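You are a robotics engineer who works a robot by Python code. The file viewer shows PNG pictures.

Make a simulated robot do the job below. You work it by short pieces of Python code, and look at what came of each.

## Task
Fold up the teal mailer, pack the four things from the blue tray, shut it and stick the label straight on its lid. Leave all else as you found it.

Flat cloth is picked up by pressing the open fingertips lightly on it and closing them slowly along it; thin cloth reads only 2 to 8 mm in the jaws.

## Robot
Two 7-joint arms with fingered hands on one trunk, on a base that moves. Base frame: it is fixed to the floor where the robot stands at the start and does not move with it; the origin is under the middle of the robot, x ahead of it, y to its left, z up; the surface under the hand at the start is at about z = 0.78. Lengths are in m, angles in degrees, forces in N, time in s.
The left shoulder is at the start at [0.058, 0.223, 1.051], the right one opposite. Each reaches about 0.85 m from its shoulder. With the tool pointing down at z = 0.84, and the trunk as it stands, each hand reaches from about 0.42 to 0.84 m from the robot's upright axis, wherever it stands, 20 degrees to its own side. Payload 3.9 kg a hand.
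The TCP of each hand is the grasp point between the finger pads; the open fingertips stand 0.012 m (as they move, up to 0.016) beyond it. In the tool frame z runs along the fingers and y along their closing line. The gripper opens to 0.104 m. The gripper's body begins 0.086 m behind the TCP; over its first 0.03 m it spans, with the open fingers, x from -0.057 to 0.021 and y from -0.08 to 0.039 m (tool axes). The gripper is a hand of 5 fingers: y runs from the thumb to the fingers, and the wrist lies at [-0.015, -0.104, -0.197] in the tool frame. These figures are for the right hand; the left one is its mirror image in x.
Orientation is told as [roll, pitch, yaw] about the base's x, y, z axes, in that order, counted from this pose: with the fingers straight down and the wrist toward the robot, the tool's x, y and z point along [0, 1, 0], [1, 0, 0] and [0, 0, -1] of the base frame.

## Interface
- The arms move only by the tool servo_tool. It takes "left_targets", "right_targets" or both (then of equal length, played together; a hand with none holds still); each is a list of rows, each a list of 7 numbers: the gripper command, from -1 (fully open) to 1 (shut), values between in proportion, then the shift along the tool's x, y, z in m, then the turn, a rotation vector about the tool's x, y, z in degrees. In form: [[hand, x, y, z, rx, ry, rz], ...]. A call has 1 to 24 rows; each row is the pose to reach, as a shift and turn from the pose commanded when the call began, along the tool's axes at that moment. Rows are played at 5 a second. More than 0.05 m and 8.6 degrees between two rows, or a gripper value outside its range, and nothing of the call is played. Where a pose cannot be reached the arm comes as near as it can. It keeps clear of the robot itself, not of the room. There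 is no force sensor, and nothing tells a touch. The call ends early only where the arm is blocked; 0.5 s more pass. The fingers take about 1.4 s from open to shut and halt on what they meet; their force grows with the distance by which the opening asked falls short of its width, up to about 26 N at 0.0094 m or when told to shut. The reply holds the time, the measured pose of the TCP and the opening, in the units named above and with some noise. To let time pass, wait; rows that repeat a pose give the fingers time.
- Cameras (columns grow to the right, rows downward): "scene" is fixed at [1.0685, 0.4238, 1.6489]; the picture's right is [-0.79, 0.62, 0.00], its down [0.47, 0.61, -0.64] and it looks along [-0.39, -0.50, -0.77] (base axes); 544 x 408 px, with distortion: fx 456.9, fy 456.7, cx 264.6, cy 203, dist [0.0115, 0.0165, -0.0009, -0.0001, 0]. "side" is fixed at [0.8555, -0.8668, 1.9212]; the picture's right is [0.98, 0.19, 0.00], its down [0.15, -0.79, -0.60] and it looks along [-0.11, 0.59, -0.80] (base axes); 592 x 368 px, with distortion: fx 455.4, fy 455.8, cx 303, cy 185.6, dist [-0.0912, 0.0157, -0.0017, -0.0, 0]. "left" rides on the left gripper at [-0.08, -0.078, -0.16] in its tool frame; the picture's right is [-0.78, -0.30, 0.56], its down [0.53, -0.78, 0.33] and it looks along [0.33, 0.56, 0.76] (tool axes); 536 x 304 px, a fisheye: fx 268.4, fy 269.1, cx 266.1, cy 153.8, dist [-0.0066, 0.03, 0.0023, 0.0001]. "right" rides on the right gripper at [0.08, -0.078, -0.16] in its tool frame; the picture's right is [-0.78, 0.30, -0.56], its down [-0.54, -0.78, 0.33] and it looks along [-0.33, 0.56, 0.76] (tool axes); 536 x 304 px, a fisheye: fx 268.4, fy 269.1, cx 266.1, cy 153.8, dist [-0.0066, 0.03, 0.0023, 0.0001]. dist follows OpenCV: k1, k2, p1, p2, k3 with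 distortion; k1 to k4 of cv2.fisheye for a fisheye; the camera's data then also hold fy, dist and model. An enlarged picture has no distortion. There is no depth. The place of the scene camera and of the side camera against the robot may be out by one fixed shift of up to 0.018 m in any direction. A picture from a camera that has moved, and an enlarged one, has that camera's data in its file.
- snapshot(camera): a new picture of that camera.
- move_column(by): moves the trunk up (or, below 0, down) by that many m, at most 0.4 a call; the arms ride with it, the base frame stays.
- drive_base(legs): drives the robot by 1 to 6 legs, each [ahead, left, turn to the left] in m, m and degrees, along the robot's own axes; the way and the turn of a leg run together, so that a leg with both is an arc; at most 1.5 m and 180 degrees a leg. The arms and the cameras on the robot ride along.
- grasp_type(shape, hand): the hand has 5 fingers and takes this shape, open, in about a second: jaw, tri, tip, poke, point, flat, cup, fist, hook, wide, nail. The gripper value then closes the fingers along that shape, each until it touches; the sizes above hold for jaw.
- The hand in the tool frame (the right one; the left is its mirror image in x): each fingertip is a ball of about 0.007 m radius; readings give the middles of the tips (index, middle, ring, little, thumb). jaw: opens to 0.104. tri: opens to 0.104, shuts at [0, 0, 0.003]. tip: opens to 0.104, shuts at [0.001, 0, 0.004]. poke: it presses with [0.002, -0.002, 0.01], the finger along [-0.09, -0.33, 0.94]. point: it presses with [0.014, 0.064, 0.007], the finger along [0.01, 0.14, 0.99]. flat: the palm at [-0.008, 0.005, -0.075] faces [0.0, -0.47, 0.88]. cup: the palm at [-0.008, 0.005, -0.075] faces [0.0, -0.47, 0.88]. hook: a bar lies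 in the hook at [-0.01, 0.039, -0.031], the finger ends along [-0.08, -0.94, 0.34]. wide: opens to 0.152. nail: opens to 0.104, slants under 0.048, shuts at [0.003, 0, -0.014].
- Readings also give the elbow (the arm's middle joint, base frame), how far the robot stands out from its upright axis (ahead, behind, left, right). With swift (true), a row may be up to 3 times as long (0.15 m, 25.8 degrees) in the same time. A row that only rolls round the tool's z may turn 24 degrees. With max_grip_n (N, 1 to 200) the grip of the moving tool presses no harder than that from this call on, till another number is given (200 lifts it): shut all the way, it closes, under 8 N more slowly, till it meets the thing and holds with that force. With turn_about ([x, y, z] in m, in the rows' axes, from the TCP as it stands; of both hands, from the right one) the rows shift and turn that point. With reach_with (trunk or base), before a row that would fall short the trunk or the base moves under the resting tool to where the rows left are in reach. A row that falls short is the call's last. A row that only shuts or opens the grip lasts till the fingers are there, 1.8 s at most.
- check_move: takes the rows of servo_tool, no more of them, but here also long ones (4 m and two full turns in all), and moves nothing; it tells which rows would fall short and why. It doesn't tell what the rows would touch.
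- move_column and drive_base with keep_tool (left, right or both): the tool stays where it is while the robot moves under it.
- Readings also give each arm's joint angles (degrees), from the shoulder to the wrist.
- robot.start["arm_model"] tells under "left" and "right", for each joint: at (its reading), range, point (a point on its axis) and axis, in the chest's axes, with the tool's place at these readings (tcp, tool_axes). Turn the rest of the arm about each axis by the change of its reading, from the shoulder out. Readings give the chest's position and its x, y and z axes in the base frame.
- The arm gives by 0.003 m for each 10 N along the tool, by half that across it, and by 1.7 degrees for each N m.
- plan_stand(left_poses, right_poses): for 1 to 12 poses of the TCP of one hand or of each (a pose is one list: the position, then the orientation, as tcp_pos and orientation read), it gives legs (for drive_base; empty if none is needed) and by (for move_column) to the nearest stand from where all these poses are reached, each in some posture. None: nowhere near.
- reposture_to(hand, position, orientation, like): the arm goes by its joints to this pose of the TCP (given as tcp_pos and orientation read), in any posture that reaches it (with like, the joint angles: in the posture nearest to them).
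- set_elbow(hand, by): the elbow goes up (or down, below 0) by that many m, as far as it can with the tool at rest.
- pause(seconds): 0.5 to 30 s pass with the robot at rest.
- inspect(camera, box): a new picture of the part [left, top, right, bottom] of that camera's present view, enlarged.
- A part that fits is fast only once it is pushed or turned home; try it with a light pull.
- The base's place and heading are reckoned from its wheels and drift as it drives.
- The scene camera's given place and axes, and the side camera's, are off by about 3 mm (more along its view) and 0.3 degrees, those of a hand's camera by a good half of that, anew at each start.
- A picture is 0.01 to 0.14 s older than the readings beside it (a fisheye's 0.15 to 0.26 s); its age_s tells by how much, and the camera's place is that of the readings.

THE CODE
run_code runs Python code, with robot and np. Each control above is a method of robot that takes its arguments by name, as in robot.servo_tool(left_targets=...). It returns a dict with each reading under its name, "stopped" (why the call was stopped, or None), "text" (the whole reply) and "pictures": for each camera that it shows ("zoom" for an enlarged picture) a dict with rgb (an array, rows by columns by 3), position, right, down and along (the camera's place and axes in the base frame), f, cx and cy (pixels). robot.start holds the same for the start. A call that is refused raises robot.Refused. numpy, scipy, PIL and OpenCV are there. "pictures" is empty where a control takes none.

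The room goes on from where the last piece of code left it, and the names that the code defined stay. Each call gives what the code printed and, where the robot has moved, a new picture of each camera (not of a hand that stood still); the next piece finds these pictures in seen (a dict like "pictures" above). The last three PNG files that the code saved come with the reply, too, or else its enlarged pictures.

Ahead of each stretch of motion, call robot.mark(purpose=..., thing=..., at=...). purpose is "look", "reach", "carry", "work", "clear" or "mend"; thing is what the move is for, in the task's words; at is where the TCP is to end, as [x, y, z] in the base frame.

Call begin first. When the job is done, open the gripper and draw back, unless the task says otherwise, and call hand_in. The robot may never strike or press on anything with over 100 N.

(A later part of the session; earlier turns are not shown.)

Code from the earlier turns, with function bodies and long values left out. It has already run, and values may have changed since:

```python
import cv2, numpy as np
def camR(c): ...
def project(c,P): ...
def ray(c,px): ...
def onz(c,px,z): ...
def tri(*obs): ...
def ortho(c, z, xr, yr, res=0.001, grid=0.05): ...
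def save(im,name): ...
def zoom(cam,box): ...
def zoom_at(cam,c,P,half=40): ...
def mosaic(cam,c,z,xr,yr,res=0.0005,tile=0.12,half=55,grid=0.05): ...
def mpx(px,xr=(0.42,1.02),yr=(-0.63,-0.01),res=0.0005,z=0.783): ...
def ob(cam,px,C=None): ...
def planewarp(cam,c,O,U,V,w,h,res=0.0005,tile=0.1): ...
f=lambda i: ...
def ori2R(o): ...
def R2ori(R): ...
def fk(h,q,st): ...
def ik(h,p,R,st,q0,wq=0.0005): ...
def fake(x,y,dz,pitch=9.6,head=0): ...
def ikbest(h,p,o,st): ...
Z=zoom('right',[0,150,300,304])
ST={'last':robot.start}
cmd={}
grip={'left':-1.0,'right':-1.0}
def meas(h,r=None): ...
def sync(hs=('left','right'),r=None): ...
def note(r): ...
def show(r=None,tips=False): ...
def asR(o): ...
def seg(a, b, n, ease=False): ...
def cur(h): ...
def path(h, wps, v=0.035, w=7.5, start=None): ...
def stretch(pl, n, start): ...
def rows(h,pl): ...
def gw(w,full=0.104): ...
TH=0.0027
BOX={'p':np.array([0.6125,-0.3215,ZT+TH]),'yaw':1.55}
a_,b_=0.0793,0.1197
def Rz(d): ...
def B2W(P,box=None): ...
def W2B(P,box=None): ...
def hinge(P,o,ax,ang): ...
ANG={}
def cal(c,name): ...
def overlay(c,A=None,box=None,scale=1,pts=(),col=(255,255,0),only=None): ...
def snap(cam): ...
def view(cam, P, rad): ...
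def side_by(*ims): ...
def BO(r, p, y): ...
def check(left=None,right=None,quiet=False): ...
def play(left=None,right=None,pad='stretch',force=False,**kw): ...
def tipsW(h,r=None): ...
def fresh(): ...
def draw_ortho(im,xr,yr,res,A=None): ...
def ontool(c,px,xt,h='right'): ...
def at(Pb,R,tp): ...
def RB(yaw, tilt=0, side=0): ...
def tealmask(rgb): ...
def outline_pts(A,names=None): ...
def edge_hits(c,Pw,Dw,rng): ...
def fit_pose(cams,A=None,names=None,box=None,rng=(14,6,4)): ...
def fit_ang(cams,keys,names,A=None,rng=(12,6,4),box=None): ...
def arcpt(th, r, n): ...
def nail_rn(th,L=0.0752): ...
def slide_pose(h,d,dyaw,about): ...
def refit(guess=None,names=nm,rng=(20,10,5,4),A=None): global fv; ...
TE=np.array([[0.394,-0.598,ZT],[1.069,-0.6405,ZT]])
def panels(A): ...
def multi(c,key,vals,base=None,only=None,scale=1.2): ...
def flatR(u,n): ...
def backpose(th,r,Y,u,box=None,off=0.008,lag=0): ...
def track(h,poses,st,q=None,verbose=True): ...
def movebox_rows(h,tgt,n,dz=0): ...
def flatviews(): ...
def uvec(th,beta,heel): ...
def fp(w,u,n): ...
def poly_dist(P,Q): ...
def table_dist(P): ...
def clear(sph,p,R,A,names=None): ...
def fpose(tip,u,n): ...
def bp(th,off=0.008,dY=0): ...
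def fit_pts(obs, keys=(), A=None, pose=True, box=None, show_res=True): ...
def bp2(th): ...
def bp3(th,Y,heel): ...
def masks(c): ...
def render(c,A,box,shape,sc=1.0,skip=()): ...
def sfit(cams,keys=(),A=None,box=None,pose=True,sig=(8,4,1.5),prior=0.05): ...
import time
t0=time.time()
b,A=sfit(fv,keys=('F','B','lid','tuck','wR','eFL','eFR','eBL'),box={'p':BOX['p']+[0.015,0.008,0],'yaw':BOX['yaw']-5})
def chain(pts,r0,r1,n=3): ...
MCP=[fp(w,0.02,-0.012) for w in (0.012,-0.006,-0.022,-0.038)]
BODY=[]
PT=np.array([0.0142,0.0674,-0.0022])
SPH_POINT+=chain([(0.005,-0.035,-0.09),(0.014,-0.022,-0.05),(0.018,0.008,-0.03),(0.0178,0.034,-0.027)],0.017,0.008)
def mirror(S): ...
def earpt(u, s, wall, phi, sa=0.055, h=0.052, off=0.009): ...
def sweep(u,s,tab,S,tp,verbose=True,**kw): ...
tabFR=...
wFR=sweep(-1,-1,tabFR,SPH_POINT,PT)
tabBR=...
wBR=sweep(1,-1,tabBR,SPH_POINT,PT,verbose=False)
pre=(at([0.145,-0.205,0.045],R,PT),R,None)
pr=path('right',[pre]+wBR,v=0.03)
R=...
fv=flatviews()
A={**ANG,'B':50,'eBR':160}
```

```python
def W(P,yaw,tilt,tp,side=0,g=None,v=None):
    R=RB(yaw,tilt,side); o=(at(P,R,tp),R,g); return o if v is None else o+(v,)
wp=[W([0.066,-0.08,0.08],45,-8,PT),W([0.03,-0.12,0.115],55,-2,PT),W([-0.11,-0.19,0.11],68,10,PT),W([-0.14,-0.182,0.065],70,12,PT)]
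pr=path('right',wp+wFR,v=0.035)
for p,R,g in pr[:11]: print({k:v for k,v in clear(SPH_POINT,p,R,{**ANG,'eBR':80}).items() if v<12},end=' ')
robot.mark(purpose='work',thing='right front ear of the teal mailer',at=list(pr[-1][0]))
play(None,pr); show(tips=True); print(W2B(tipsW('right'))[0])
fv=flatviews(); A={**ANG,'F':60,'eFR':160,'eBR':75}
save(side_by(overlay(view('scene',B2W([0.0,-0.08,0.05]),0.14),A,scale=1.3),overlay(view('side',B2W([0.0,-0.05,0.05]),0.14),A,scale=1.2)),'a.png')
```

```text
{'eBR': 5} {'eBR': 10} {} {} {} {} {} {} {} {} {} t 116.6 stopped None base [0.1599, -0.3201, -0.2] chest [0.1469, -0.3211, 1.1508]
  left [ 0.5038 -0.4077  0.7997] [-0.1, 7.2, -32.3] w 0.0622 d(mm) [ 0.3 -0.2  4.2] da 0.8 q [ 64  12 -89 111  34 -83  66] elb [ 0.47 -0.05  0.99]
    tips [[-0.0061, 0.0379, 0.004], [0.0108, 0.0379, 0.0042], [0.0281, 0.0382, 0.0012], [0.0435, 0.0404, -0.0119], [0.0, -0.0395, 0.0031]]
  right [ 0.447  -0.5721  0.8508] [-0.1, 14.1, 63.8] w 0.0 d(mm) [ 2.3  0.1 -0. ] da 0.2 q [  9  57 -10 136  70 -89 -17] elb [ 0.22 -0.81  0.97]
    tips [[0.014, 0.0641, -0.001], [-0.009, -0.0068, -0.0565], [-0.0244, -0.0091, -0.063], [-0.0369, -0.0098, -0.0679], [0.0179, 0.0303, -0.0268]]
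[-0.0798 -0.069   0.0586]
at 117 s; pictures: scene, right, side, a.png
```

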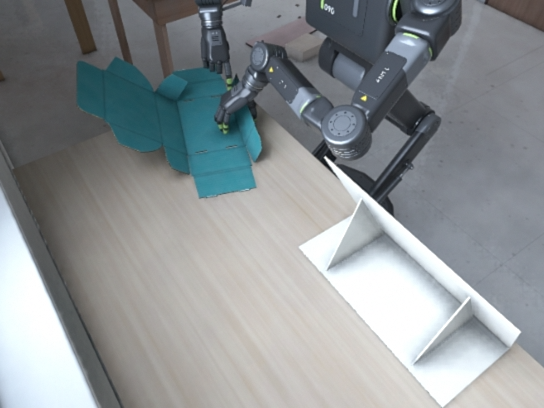

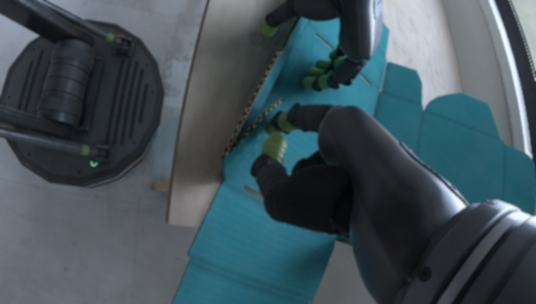

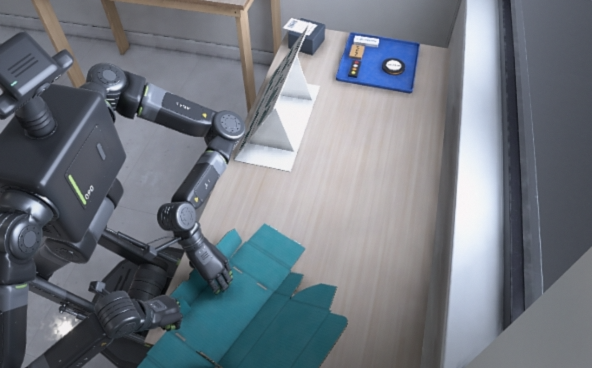

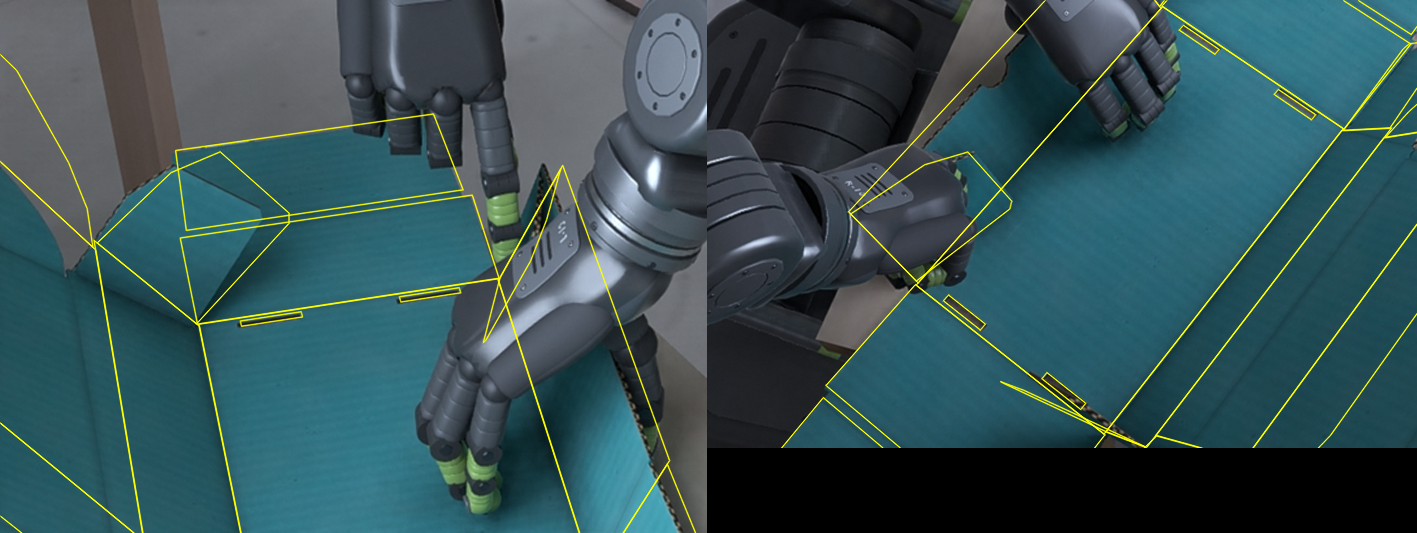

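```python
PT=np.array([0.014,0.0641,-0.001]); ANG.update({'B':39,'eBR':80,'eFR':80,'F':66})
wp=[W([-0.055,-0.08,0.082],85,-12,PT),W([-0.03,-0.085,0.112],80,-14,PT),W([0.0,-0.045,0.10],72,-16,PT)]
robot.mark(purpose='clear',thing='right front ear of the teal mailer',at=list(wp[-1][0]))
play(None,path('right',wp,v=0.025))
wp=[W([0.0,-0.022,0.05],70,-18,PT),W([0.0,-0.02,0.022],70,-18,PT,v=0.015),W([0.0,-0.02,0.009],70,-18,PT,v=0.007)]
pr=path('right',wp,v=0.025)
for p,R,g in pr: print({k:v for k,v in clear(SPH_POINT,p,R,ANG).items() if v<12},end=' ')
p,R=cmd['left']; Rl=RB(-45,0); PTL=PT*[-1,1,1]
pl=path('left',[(p+[0,0,0.012],None,None,0.012),(p+[0,0,0.085],None,None,0.03),(B2W([-0.10,0.15,0.12]),Rl,None)])
robot.mark(purpose='reach',thing='left front ear of the teal mailer',at=list(pl[-1][0]))
play(pl,pr); r=note(robot.grasp_type(shape='point',hand='left')); grip['left']=-1.0; show(tips=True)
fv=flatviews(); b,A=sfit(fv,keys=('F','B','lid','tuck','wR','eFL','eFR','eBL','eBR')); BOX.update(b); ANG.update(A); print(W2B(tipsW('right'))[0])
save(side_by(*[overlay(c,scale=1.3) for c in fv]),'b.png')
```

```text
{} {} {} {} {} {'base': 5, 'table': 8} {'base': -1, 'table': 1} t 122.4 stopped None base [0.1599, -0.3201, -0.2] chest [0.146, -0.319, 1.1498]
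  left [ 0.5321 -0.3003  0.8971] [-0.1, 0.2, -68.4] w 0.0 d(mm) [-0.6  1.4 -0.4] da 0.7 q [ 72  39 -76 122  68 -62  13] elb [0.44 0.09 1.05]
    tips [[-0.0137, 0.0641, -0.0019], [0.0105, -0.0077, -0.052], [0.0249, -0.0101, -0.0598], [0.0368, -0.0106, -0.062], [-0.0177, 0.0325, -0.0264]]
  right [ 0.5254 -0.5513  0.8072] [-0.1, 16.8, 45.8] w 0.096 d(mm) [3.1 0.2 1.8] da 1.2 q [ 24  46 -26 121  55 -90  -4] elb [ 0.28 -0.77  0.94]
    tips [[0.0137, 0.062, 0.0005], [-0.009, -0.0068, -0.0565], [-0.0244, -0.0091, -0.063], [-0.0369, -0.0098, -0.0679], [0.0179, 0.0303, -0.0268]]
sfit [ 0.5635 -0.4784  0.7802] -24.15 {'F': 69.6, 'B': 40.4, 'lid': -1.3, 'tuck': -0.6, 'wR': 12.3, 'eFL': -8.9, 'eFR': 85.4, 'eBL': -0.1, 'eBR': 82.5} cost 1104
[ 0.0025 -0.0218  0.0113]
at 122 s; pictures: scene, right, left, side, b.png
```

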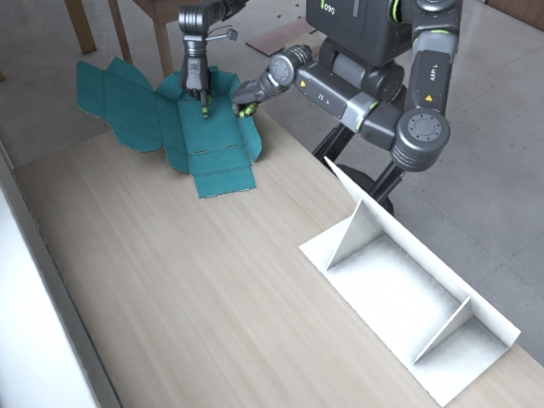

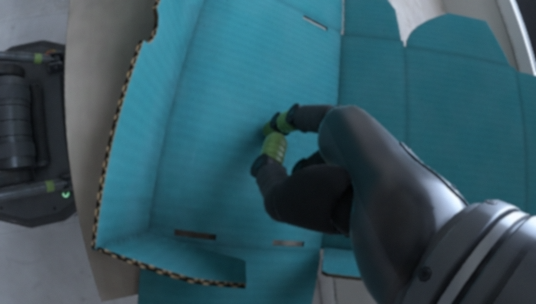

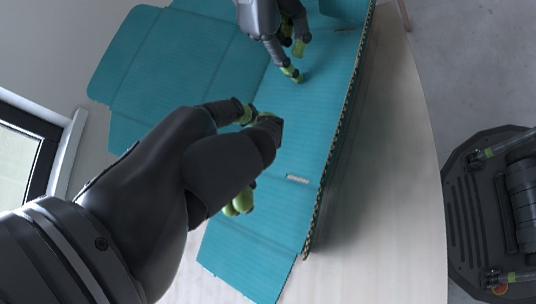

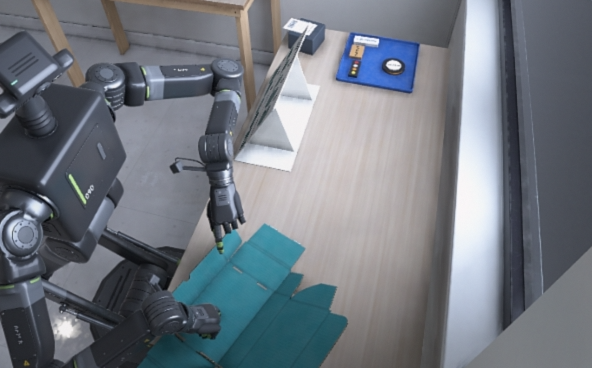

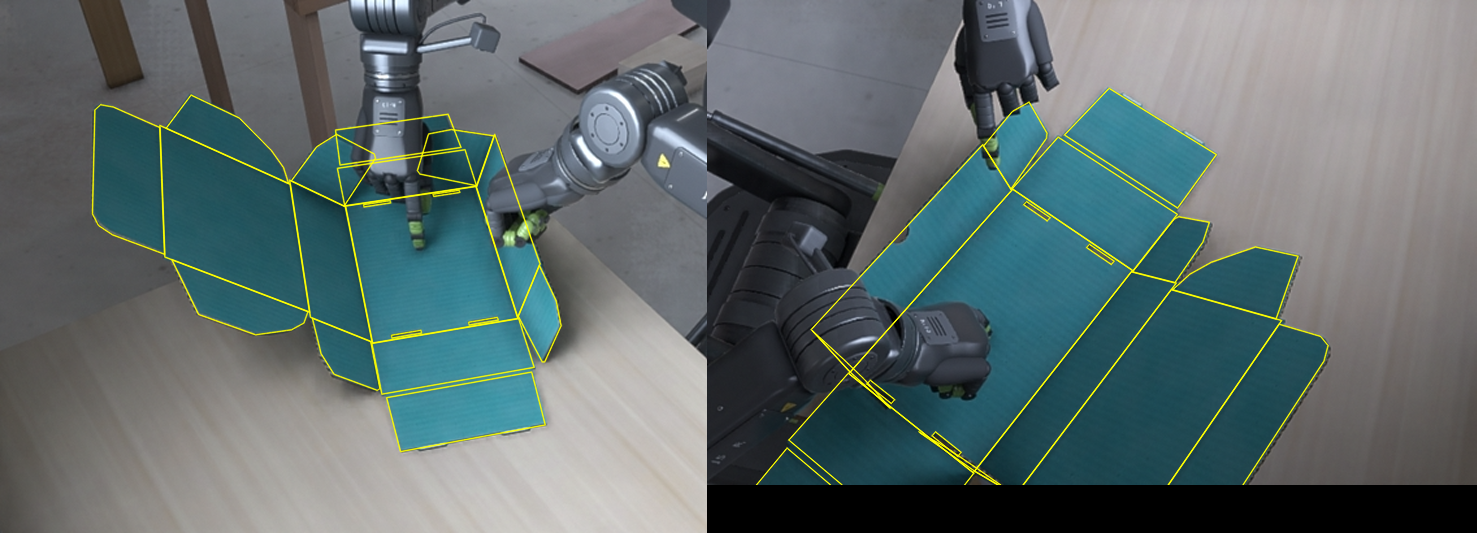

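```python
SPH_POINT_L=mirror(SPH_POINT); PTL=np.array([-0.0137,0.0641,-0.0019])
CARD=[np.array([[0.630,0.4315,1.052],[0.6085,0.015,1.052],[0.457,0.025,0.78],[0.479,0.44,0.78]]),np.array([[0.565,0.10,0.97],[0.46,0.10,0.78],[0.65,0.10,0.78]])]
def card_clear(pts):
    P=np.vstack([np.linspace(pts[1],pts[3],8),np.linspace(pts[3],pts[5],10)]); return min(poly_dist(P,Q).min() for Q in CARD)-0.052
def track(h,poses,st=None,q=None,verbose=True):
    st=st or ST['last']; q=np.array(st[h+'_joint angles'] if q is None else q,float); out=[]
    for po in poses:
        q,e,a,pts=ik(h,po[0],po[1],st,q); out.append(q)
        if verbose: print('  e %.3f %.1f'%(e,a),q.round(0),'elb',pts[3].round(2),'wr',pts[5].round(2),'card %.3f'%card_clear(pts))
    return out
tabFL=[(-18,69,-45,12,0),(15,72,-48,8,0),(40,74,-50,4,0),(65,73,-52,0,0),(90,70,-55,-4,0),(115,68,-58,-8,0),(140,66,-60,-12,0),(166,64,-62,-14,0)]
wFL=sweep(-1,1,tabFL,SPH_POINT_L,PTL); track('left',wFL[::2]+wFL[-1:])
for phi,wall in ((-14,40),(15,46),(40,50)):
    res=[]
    for yaw in (-45,-60,-75):
        for tilt in (10,20,30,40,50):
            for side in (-30,-15,0,15,30):
                R=RB(yaw,tilt,side); P=earpt(1,1,wall,phi,sa=0.060,h=0.055); c=clear(SPH_POINT_L,at(P,R,PTL),R,{**ANG,'B':wall,'eBL':phi},['eBL','wL','oL','iL'])
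                res.append((min(c['eBL']+2,min(v for k,v in c.items() if k!='eBL')),yaw,tilt,side,c))
    res.sort(key=lambda x:-x[0]); print(phi,res[:4])
```

```text
-18 [-0.124  0.167  0.041] {'eFL': -2}
15 [-0.092  0.174  0.053] {'eFL': 0}
40 [-0.068  0.167  0.06 ] {'eFL': 0}
65 [-0.051  0.151  0.066] {'eFL': 0}
90 [-0.045  0.129  0.07 ] {'eFL': 0}
115 [-0.048  0.105  0.071] {'eFL': 1}
140 [-0.06   0.083  0.068] {'eFL': 2}
166 [-0.081  0.067  0.06 ] {'eFL': 3}
  e 0.000 0.0 [ 56.  61. -82. 123.  69. -30. -10.] elb [0.33 0.18 1.04] wr [ 0.47 -0.07  0.98] card 0.066
  e 0.000 0.0 [ 67.  50. -81. 112.  81. -46. -17.] elb [0.39 0.14 1.05] wr [ 0.55 -0.12  1.02] card 0.048
  e 0.000 0.0 [ 74.  38. -83. 106.  81. -57. -13.] elb [0.44 0.09 1.06] wr [ 0.57 -0.19  1.05] card 0.056
  e 0.000 0.0 [ 79.  28. -86. 106.  80. -66.  -7.] elb [0.48 0.04 1.07] wr [ 0.56 -0.25  1.07] card 0.065
  e 0.000 0.0 [ 79.  26. -88. 109.  78. -67.  -4.] elb [0.48 0.03 1.07] wr [ 0.54 -0.27  1.07] card 0.066
-14 [(1, -75, 10, -30, {'eBL': -1, 'wL': 34, 'oL': 53, 'iL': 55, 'table': 6}), (0, -60, 10, -30, {'eBL': -2, 'wL': 39, 'oL': 49, 'iL': 42, 'table': 6}), (-1, -45, 10, -30, {'eBL': -3, 'wL': 42, 'oL': 37, 'iL': 31, 'table': 6}), (-2, -75, 10, -15, {'eBL': -4, 'wL': 33, 'oL': 53, 'iL': 50, 'table': 12})]
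15 [(4, -45, 10, -30, {'eBL': 2, 'wL': 43, 'oL': 49, 'iL': 42, 'table': 33}), (4, -60, 10, -30, {'eBL': 2, 'wL': 41, 'oL': 49, 'iL': 51, 'table': 33}), (4, -60, 20, -30, {'eBL': 2, 'wL': 43, 'oL': 49, 'iL': 41, 'table': 24}), (4, -60, 30, -30, {'eBL': 2, 'wL': 43, 'oL': 46, 'iL': 25, 'table': 13})]
40 [(4, -45, 10, -30, {'eBL': 2, 'wL': 46, 'oL': 56, 'iL': 52, 'table': 52}), (4, -45, 10, -15, {'eBL': 2, 'wL': 46, 'oL': 56, 'iL': 63, 'table': 57}), (4, -45, 20, -30, {'eBL': 2, 'wL': 46, 'oL': 54, 'iL': 41, 'table': 43}), (4, -45, 20, -15, {'eBL': 2, 'wL': 46, 'oL': 57, 'iL': 53, 'table': 56})]
at 122 s; pictures: none, as the robot has not moved
```

```python
wp=[W([-0.135,0.165,0.105],-45,8,PTL),W([-0.142,0.176,0.06],-45,12,PTL)]
pl=path('left',wp+wFL,v=0.035)
for p,R,g in pl[:6]: print({k:v for k,v in clear(SPH_POINT_L,p,R,ANG).items() if v<12},end=' ')
robot.mark(purpose='work',thing='left front ear of the teal mailer',at=list(pl[-1][0]))
play(pl); show(); print(W2B(tipsW('left'))[0])
z1=view('scene',B2W([-0.07,0.09,0.05]),0.1)
ANG['eFL']=83
tabBL=[(-16,40,-50,14,-15),(12,45,-50,12,-15),(38,49,-50,8,-10),(64,49,-48,2,-5),(90,47,-45,-4,0),(115,44,-42,-8,0),(140,41,-40,-10,0),(163,39,-38,-10,0)]
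wBL=sweep(1,1,tabBL[:3],SPH_POINT_L,PTL,sa=0.059,h=0.053)+sweep(1,1,tabBL[3:],SPH_POINT_L,PTL); track('left',wBL[::2]+wBL[-1:])
wp=[W([-0.055,0.08,0.084],-60,-12,PTL),W([-0.03,0.09,0.115],-58,-10,PTL),W([0.08,0.215,0.10],-52,10,PTL,-10),W([0.138,0.215,0.03],-50,14,PTL,-15),W([0.142,0.19,0.019],-50,14,PTL,-15)]
pl=path('left',wp+wBL,v=0.035)
for p,R,g in pl[:14]: print({k:v for k,v in clear(SPH_POINT_L,p,R,ANG).items() if v<12},end=' ')
print(check(pl)); save(z1['rgb'],'a.png')
```

```text
{} {} {} {} {} {'eFL': 8} t 125.8 stopped None base [0.1599, -0.3201, -0.2] chest [0.1465, -0.3193, 1.1501]
  left [ 0.5254 -0.3191  0.8475] [-0.1, 13.8, -85.8] w 0.0 d(mm) [-1.6  1.5 -3.6] da 0.4 q [ 77  27 -86 110  76 -68  -4] elb [0.48 0.03 1.06]
  right [ 0.5259 -0.551   0.8068] [0.0, 16.8, 46.1] w 0.0001 d(mm) [3.6 0.5 1.4] da 1.2 q [ 24  46 -27 121  55 -90  -4] elb [ 0.28 -0.77  0.94]
[-0.0835  0.0665  0.0555]
-16 [0.137 0.172 0.016] {'eBL': -7, 'table': 10}
12 [0.116 0.178 0.041] {'eBL': -3}
38 [0.093 0.171 0.061] {'eBL': 0}
64 [0.08  0.152 0.071] {'eBL': 1}
90 [0.075 0.129 0.078] {'eBL': 1}
115 [0.079 0.105 0.078] {'eBL': 0}
140 [0.09  0.083 0.07 ] {'eBL': 0}
163 [0.103 0.069 0.056] {'eBL': 1}
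  e 0.000 0.5 [ 71.  -2. -66.   8. 119. -70. -81.] elb [ 0.49 -0.13  1.03] wr [ 0.78 -0.16  0.93] card 0.100
  e 0.000 0.0 [ 70.  22. -74.  61. 107. -58. -47.] elb [0.47 0.01 1.03] wr [ 0.73 -0.16  1.  ] card 0.017
  e 0.000 0.0 [ 77.  23. -81.  83.  81. -58. -12.] elb [0.49 0.01 1.07] wr [ 0.66 -0.24  1.06] card 0.047
  e 0.000 0.0 [ 80.  13. -85.  78.  76. -63.   1.] elb [ 0.5  -0.04  1.08] wr [ 0.65 -0.31  1.07] card 0.067
  e 0.000 0.0 [ 79.   9. -86.  74.  75. -61.   3.] elb [ 0.5  -0.06  1.07] wr [ 0.65 -0.33  1.06] card 0.075
{} {} {} {} {} {} {} {} {} {} {} {} {'eBL': -1, 'table': 10} {'eBL': -6} left left hand would fall short: row 11, 12 (row 11: the arm is stretched; short by 0.012 m and 1.0 degrees; another posture of the arm reaches the last pose; with reach_with the robot looks for a place from which the rows are in reach)
False
at 126 s; pictures: scene, right, left, side, a.png
```

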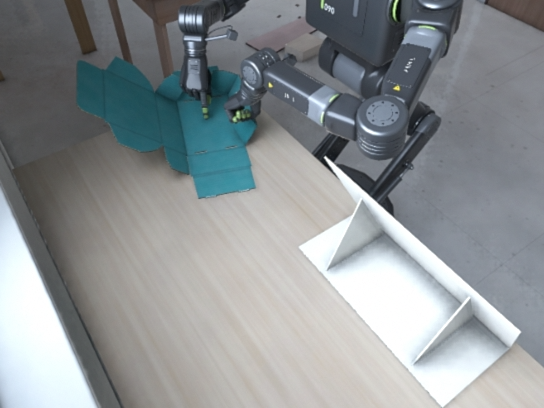

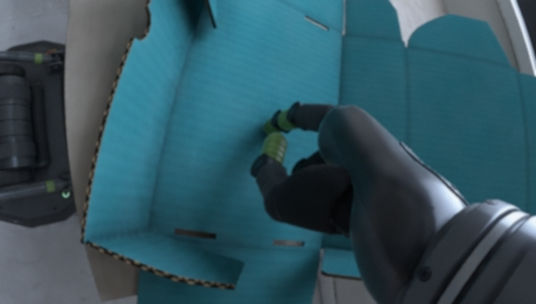

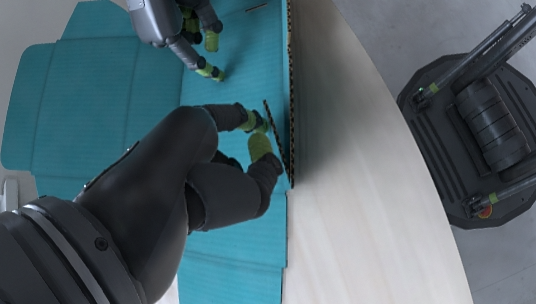

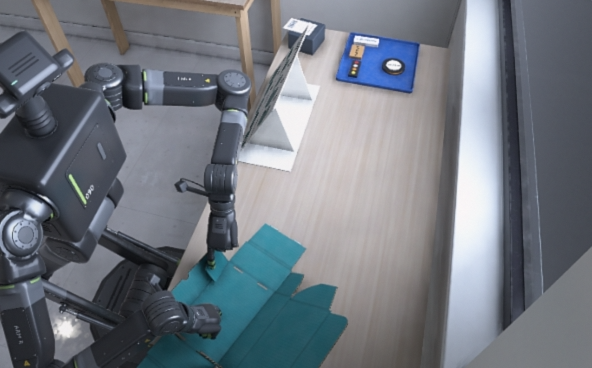

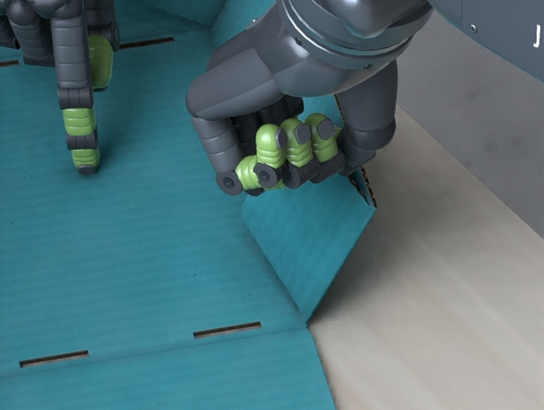

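```python
tabBL=[(-16,40,-30,10,-18),(12,45,-30,10,-18),(38,49,-32,6,-12),(64,49,-34,2,-5),(90,47,-36,-4,0),(115,44,-38,-8,0),(140,41,-38,-10,0),(163,39,-38,-10,0)]
wBL=sweep(1,1,tabBL[:3],SPH_POINT_L,PTL,sa=0.060,h=0.053)+sweep(1,1,tabBL[3:],SPH_POINT_L,PTL,verbose=False)
wp=[W([-0.055,0.08,0.084],-57,-12,PTL),W([-0.03,0.09,0.115],-50,-10,PTL),W([0.09,0.205,0.10],-30,6,PTL,-12),W([0.136,0.208,0.03],-30,10,PTL,-18),W([0.142,0.19,0.019],-30,10,PTL,-18)]
pl=path('left',wp+wBL,v=0.035)
for p,R,g in pl[:14]: print({k:v for k,v in clear(SPH_POINT_L,p,R,ANG).items() if v<12},end=' ')
track('left',pl[3:18:2]); print(check(pl))
```

```text
-16 [0.137 0.173 0.016] {'eBL': -7, 'table': 9}
12 [0.116 0.179 0.041] {'eBL': -4}
38 [0.093 0.172 0.061] {'eBL': 0}
{} {} {} {} {} {} {} {} {'eBL': 11} {} {'eBL': 10} {'eBL': -3, 'table': 9} {'eBL': -3} {}   e 0.000 0.0 [ 77.  32. -78.  98.  81. -61.  -2.] elb [0.46 0.06 1.07] wr [ 0.61 -0.2   1.09] card 0.051
  e 0.000 0.0 [ 72.  33. -74.  88.  86. -54.  -8.] elb [0.45 0.07 1.05] wr [ 0.66 -0.16  1.06] card 0.023
  e 0.000 0.0 [ 67.  30. -70.  74.  93. -50. -19.] elb [0.45 0.05 1.02] wr [ 0.69 -0.14  1.01] card 0.003
  e 0.000 0.0 [ 63.  20. -65.  55. 101. -51. -37.] elb [0.46 0.   1.  ] wr [ 0.73 -0.13  0.95] card 0.012
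  e 0.000 0.0 [ 61.  18. -67.  57.  98. -48. -33.] elb [ 0.46 -0.01  0.99] wr [ 0.72 -0.17  0.94] card 0.025
  e 0.000 0.0 [ 65.  28. -71.  79.  86. -50. -13.] elb [0.45 0.04 1.01] wr [ 0.67 -0.17  1.01] card 0.016
  e 0.000 0.0 [ 69.  28. -74.  87.  75. -54.  -2.] elb [0.46 0.04 1.03] wr [ 0.64 -0.2   1.03] card 0.034
  e 0.000 0.0 [ 74.  24. -78.  89.  70. -61.   3.] elb [0.48 0.02 1.05] wr [ 0.63 -0.24  1.06] card 0.049
True
at 126 s; pictures: scene, side
```

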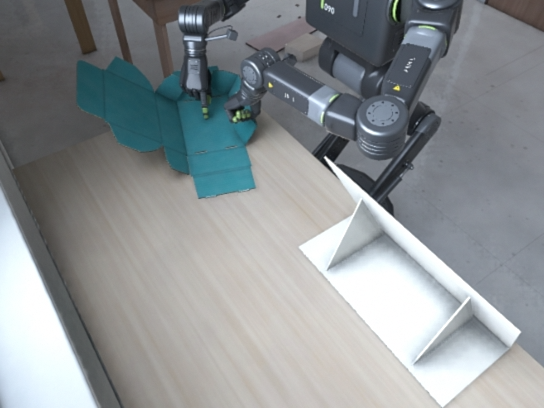

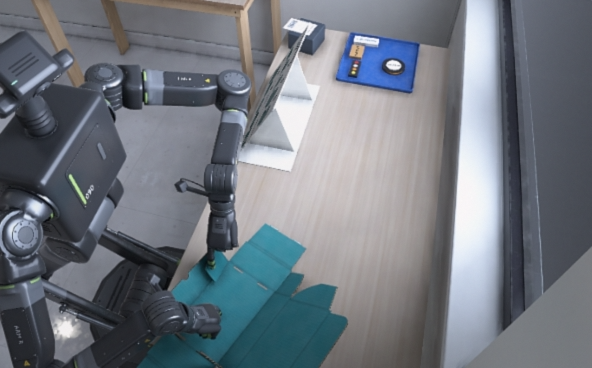

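```python
cr=snap('right'); zf=zoom('right',[0,30,220,250]); save(cv2.resize(zf['rgb'],None,fx=1.4,fy=1.4),'a.png')
print(ST['last']['stands out'])
g=ortho(zf,0.0,(-0.1,0.7),(-0.8,0.0),res=0.0012,grid=0.1); g2=ortho(zf,0.12,(-0.1,0.7),(-0.8,0.0),res=0.0012,grid=0.1); save(side_by(g,g2),'b.png')
```

```text
[0.445, 0.386, 0.415, 0.534]
at 126 s; pictures: a.png, b.png
```

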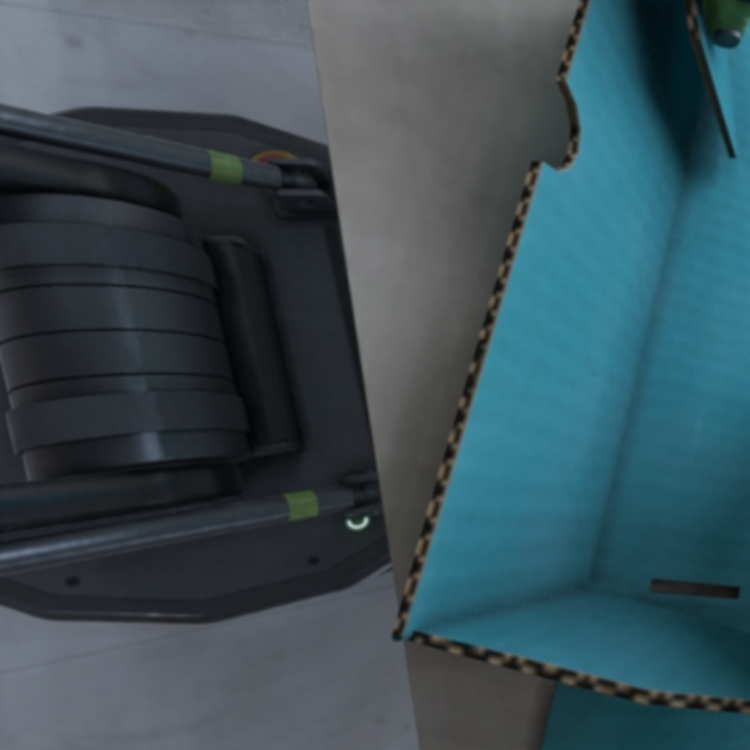

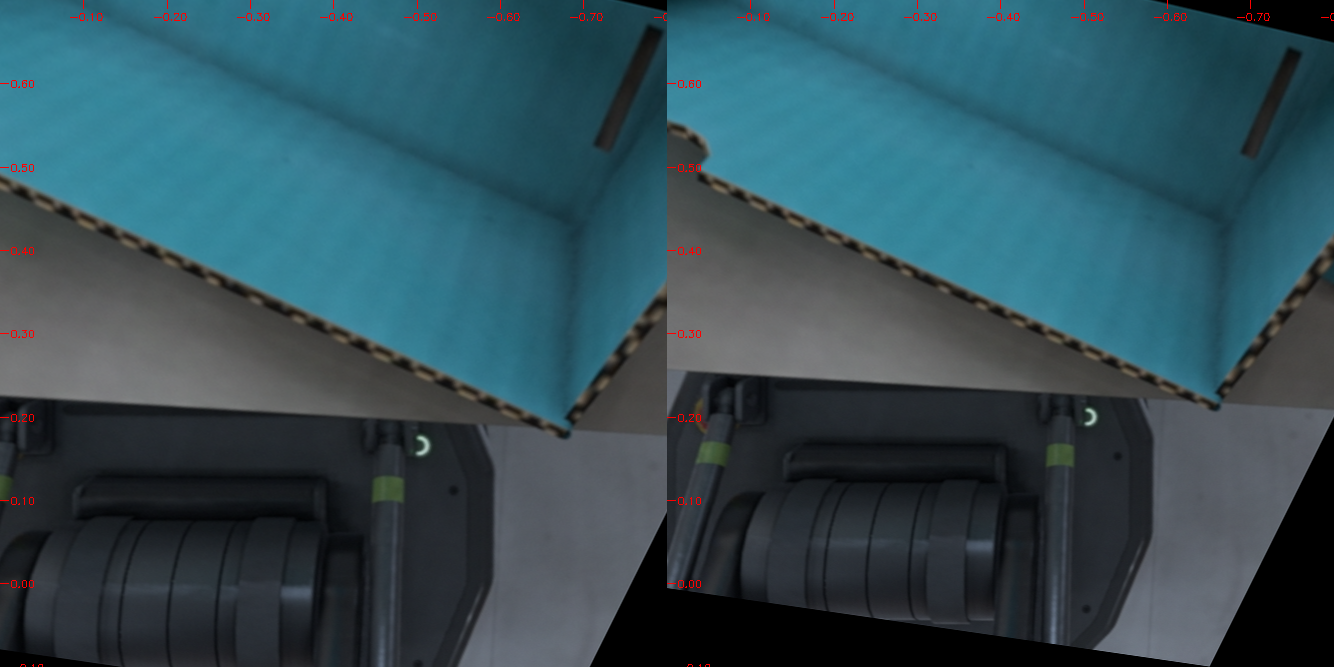

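```python
g=ortho(Z,0.0,(-0.1,0.6),(-0.7,0.05),res=0.001,grid=0.1); g2=ortho(Z,0.10,(-0.1,0.6),(-0.7,0.05),res=0.001,grid=0.1); save(side_by(g,g2),'b.png')
```

```text
at 126 s; pictures: b.png
```

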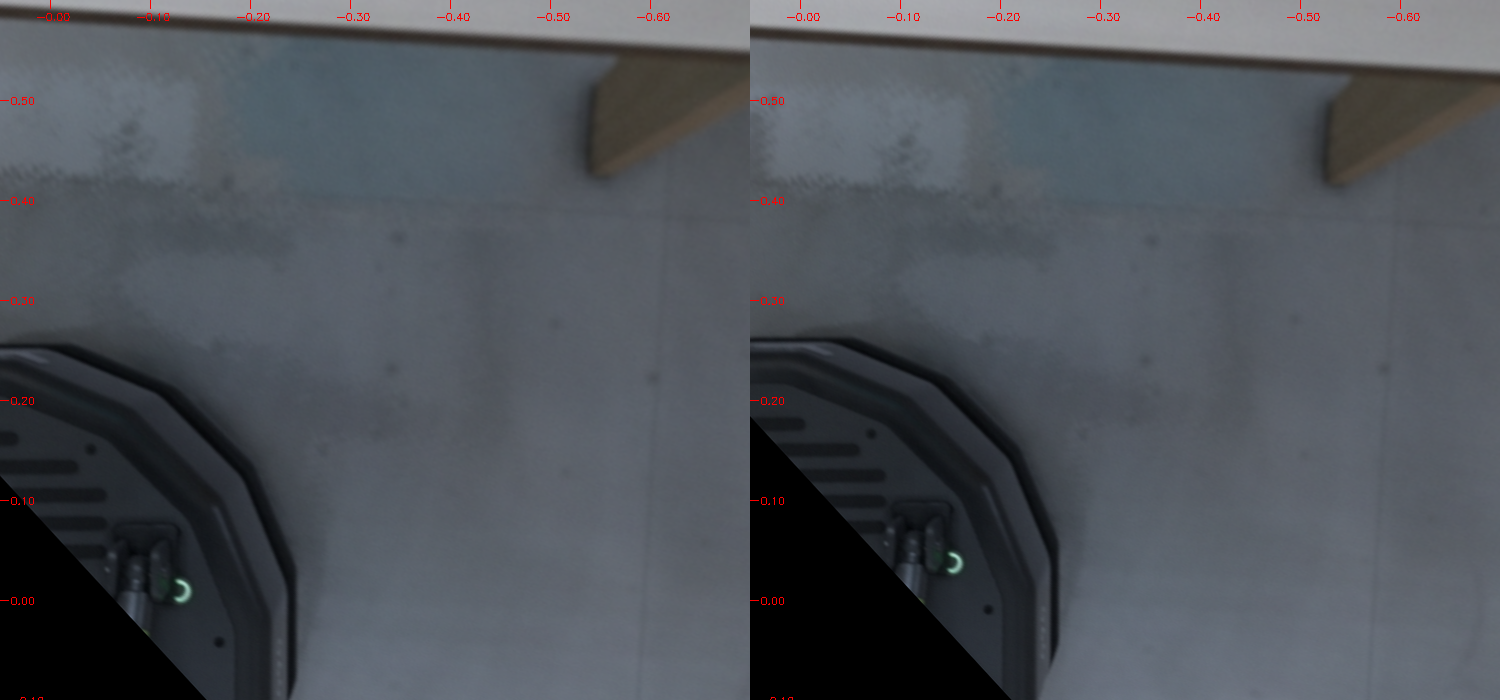

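```python
wp=[W([-0.055,0.08,0.084],-57,-12,PTL),W([-0.03,0.09,0.115],-50,-10,PTL),W([0.02,0.14,0.115],-40,-4,PTL,-5)]
robot.mark(purpose='reach',thing='left rear ear of the teal mailer',at=list(wp[-1][0]))
play(path('left',wp,v=0.03))
old=cmd['right']; m0=meas('right')
r=note(robot.drive_base(legs=[[-0.01,-0.09,0]],keep_tool='both')); show(tips=True); print(r['stopped'])
sync(['left'])
fv=flatviews(); b,A=sfit(fv,keys=('F','B','lid','eFL','eFR','eBL','eBR')); BOX.update(b); ANG.update(A); print(W2B(tipsW('right'))[0])
cr=snap('right'); cl=snap('left'); save(side_by(overlay(cr,scale=1.5),overlay(cl,scale=1.5)),'a.png')
```

```text
t 131.0 stopped None base [0.1521, -0.4077, -0.6] chest [0.1389, -0.4056, 1.1519]
  left [ 0.6246 -0.2907  0.8917] [-5.2, 4.3, -63.8] w 0.0 d(mm) [ 1.4  4.5 -2.2] da 0.5 q [ 74  45 -74  99  88 -63 -12] elb [0.42 0.03 1.07]
    tips [[-0.0127, 0.0626, -0.0002], [0.0101, -0.007, -0.0572], [0.0247, -0.0088, -0.063], [0.037, -0.0099, -0.0665], [-0.0179, 0.0309, -0.0265]]
  right [ 0.5277 -0.5476  0.8074] [-0.1, 17.0, 45.8] w 0.0959 d(mm) [5.4 3.9 2. ] da 1.0 q [ 32  32 -37 119  45 -96   5] elb [ 0.32 -0.8   0.91]
    tips [[0.013, 0.0618, 0.0007], [-0.009, -0.0068, -0.0565], [-0.0244, -0.0091, -0.063], [-0.0369, -0.0098, -0.0679], [0.0179, 0.0303, -0.0268]]
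None
sfit [ 0.5647 -0.4778  0.7802] -24.37 {'F': 62.7, 'B': 40.7, 'lid': -1.3, 'eFL': 85.6, 'eFR': 89.5, 'eBL': 0.1, 'eBR': 85.3} cost 1288
[ 0.0029 -0.019   0.0111]
at 131 s; pictures: scene, right, left, side, a.png
```

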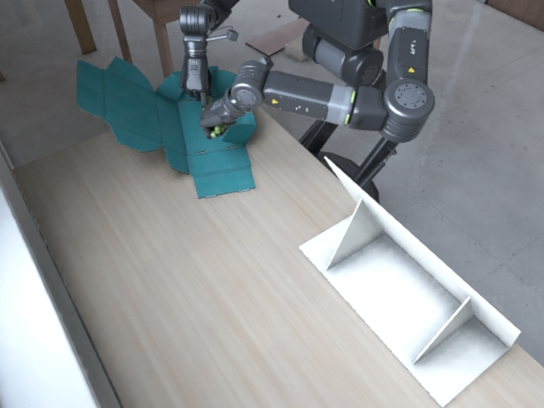

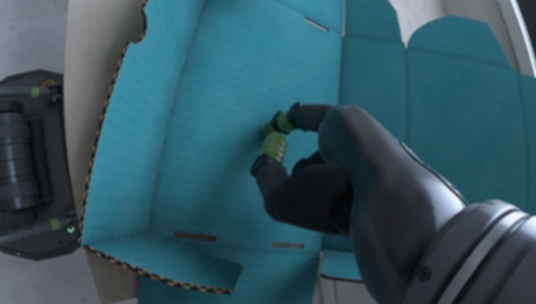

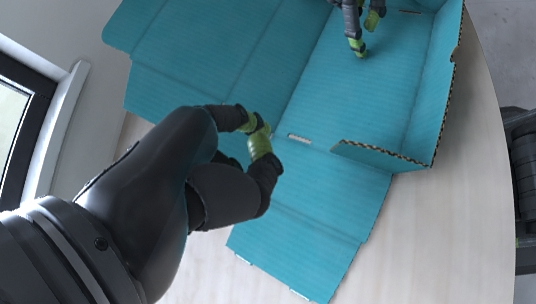

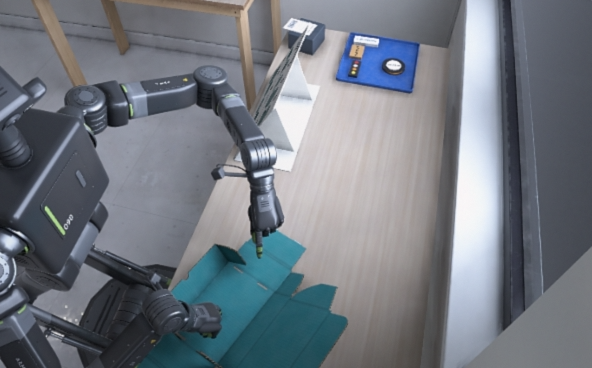

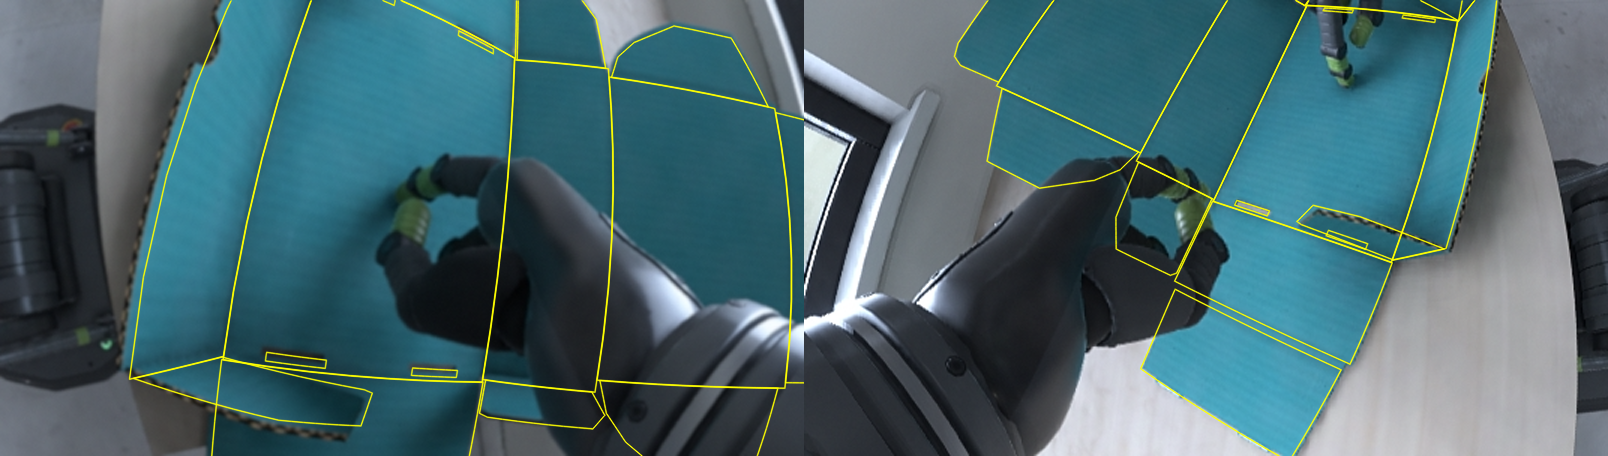

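```python
ANG.update({'F':61,'eFR':83,'eBR':83}); PTL=np.array([-0.0127,0.0626,-0.0002])
wBL=sweep(1,1,tabBL[:3],SPH_POINT_L,PTL,sa=0.060,h=0.053,verbose=False)+sweep(1,1,tabBL[3:],SPH_POINT_L,PTL,verbose=False)
wp=[W([0.09,0.205,0.095],-30,6,PTL,-12),W([0.136,0.208,0.03],-30,10,PTL,-18),W([0.142,0.19,0.019],-30,10,PTL,-18)]
pl=path('left',wp+wBL,v=0.035)
qs=track('left',pl,verbose=False); cc=[round(card_clear(fk('left',q,ST['last'])[2]),3) for q in qs]; print(cc)
assert min(cc)>0.025
robot.mark(purpose='work',thing='left rear ear of the teal mailer',at=list(pl[-1][0]))
play(pl); show(); print(W2B(tipsW('left'))[0])
save(side_by(view('scene',B2W([0.09,0.09,0.05]),0.1)['rgb'],view('side',B2W([0.09,0.09,0.05]),0.12)['rgb']),'a.png')
```

```text
[np.float64(0.068), np.float64(0.053), np.float64(0.039), np.float64(0.035), np.float64(0.04), np.float64(0.05), np.float64(0.061), np.float64(0.064), np.float64(0.046), np.float64(0.051), np.float64(0.059), np.float64(0.067), np.float64(0.077), np.float64(0.083), np.float64(0.09), np.float64(0.095), np.float64(0.1)]
t 134.8 stopped None base [0.1521, -0.4076, -0.6] chest [0.1377, -0.4075, 1.1515]
  left [ 0.6684 -0.3982  0.8418] [0.1, 10.2, -62.3] w 0.0 d(mm) [-1.  -0.9 -2.5] da 0.2 q [ 77  22 -82  82  76 -63  -4] elb [ 0.48 -0.08  1.06]
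  right [ 0.5261 -0.5485  0.8083] [0.0, 16.9, 45.8] w 0.0002 d(mm) [3.8 3.  2.9] da 1.1 q [ 32  32 -37 119  46 -96   5] elb [ 0.32 -0.8   0.91]
[0.1015 0.0664 0.0524]
at 135 s; pictures: scene, right, left, side, a.png
```

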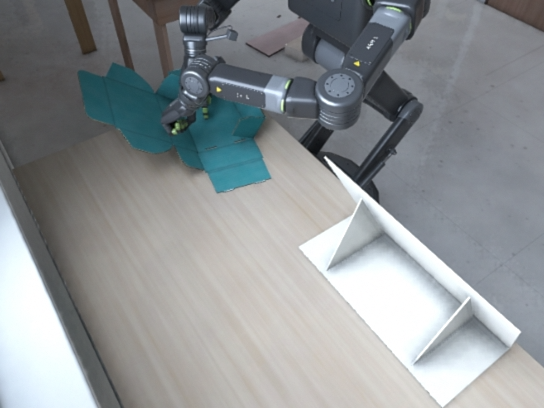

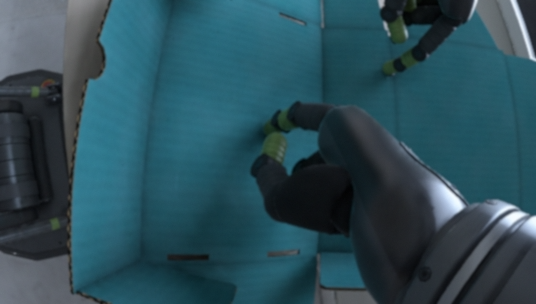

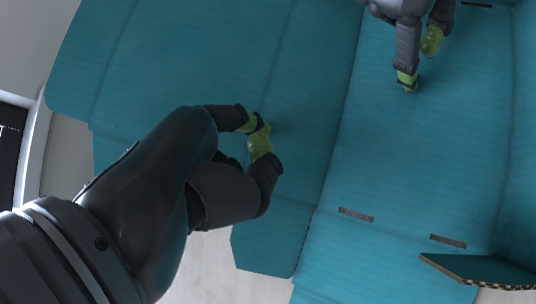

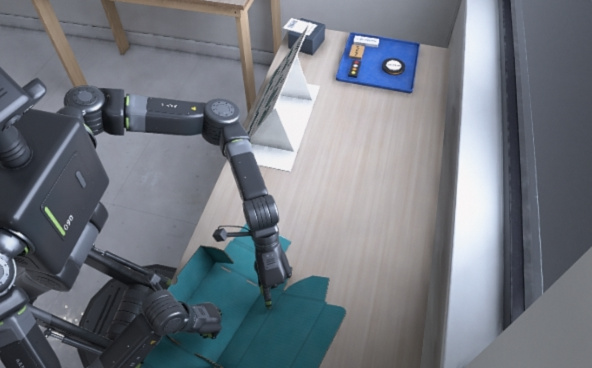

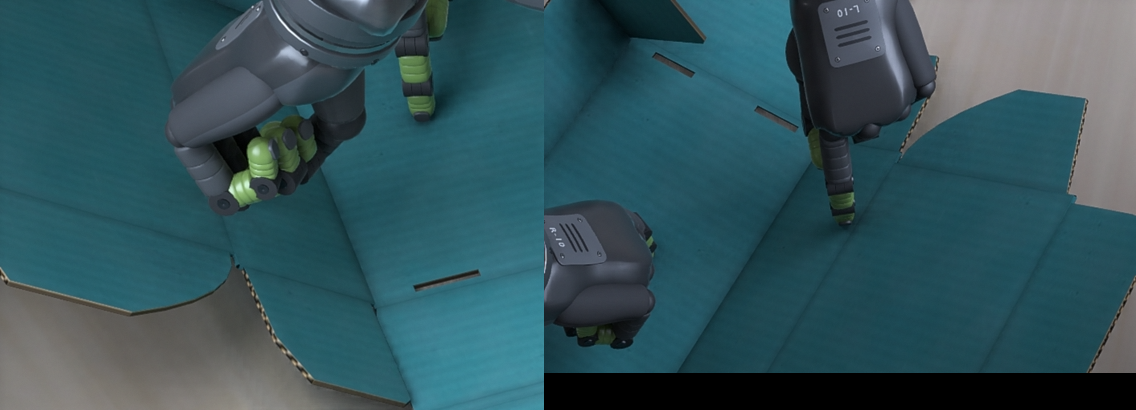

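```python
fv=flatviews(); b,A=sfit(fv,keys=('F','B','lid','eFL','eFR','eBL','eBR'),box={'p':BOX['p'],'yaw':BOX['yaw']+6}); BOX.update(b); ANG.update(A); print(W2B(tipsW('right'))[0],W2B(tipsW('left'))[0], W2B(TE))
cr=snap('right'); cl=snap('left'); save(side_by(overlay(cr,scale=1.5),overlay(cl,scale=1.5)),'a.png'); save(side_by(*[overlay(c,scale=1.3) for c in fv]),'b.png')
```

```text
sfit [ 0.5445 -0.484   0.7802] -17.8 {'F': 63.0, 'B': 39.1, 'lid': -3.8, 'eFL': 86.0, 'eFR': 144.9, 'eBL': 1.6, 'eBR': 82.7} cost 1857
[ 0.0171 -0.0071  0.0124] [0.1257 0.0664 0.0524] [[-0.1085 -0.1545 -0.    ]
 [ 0.5472  0.0113 -0.    ]]
at 135 s; pictures: a.png, b.png
```

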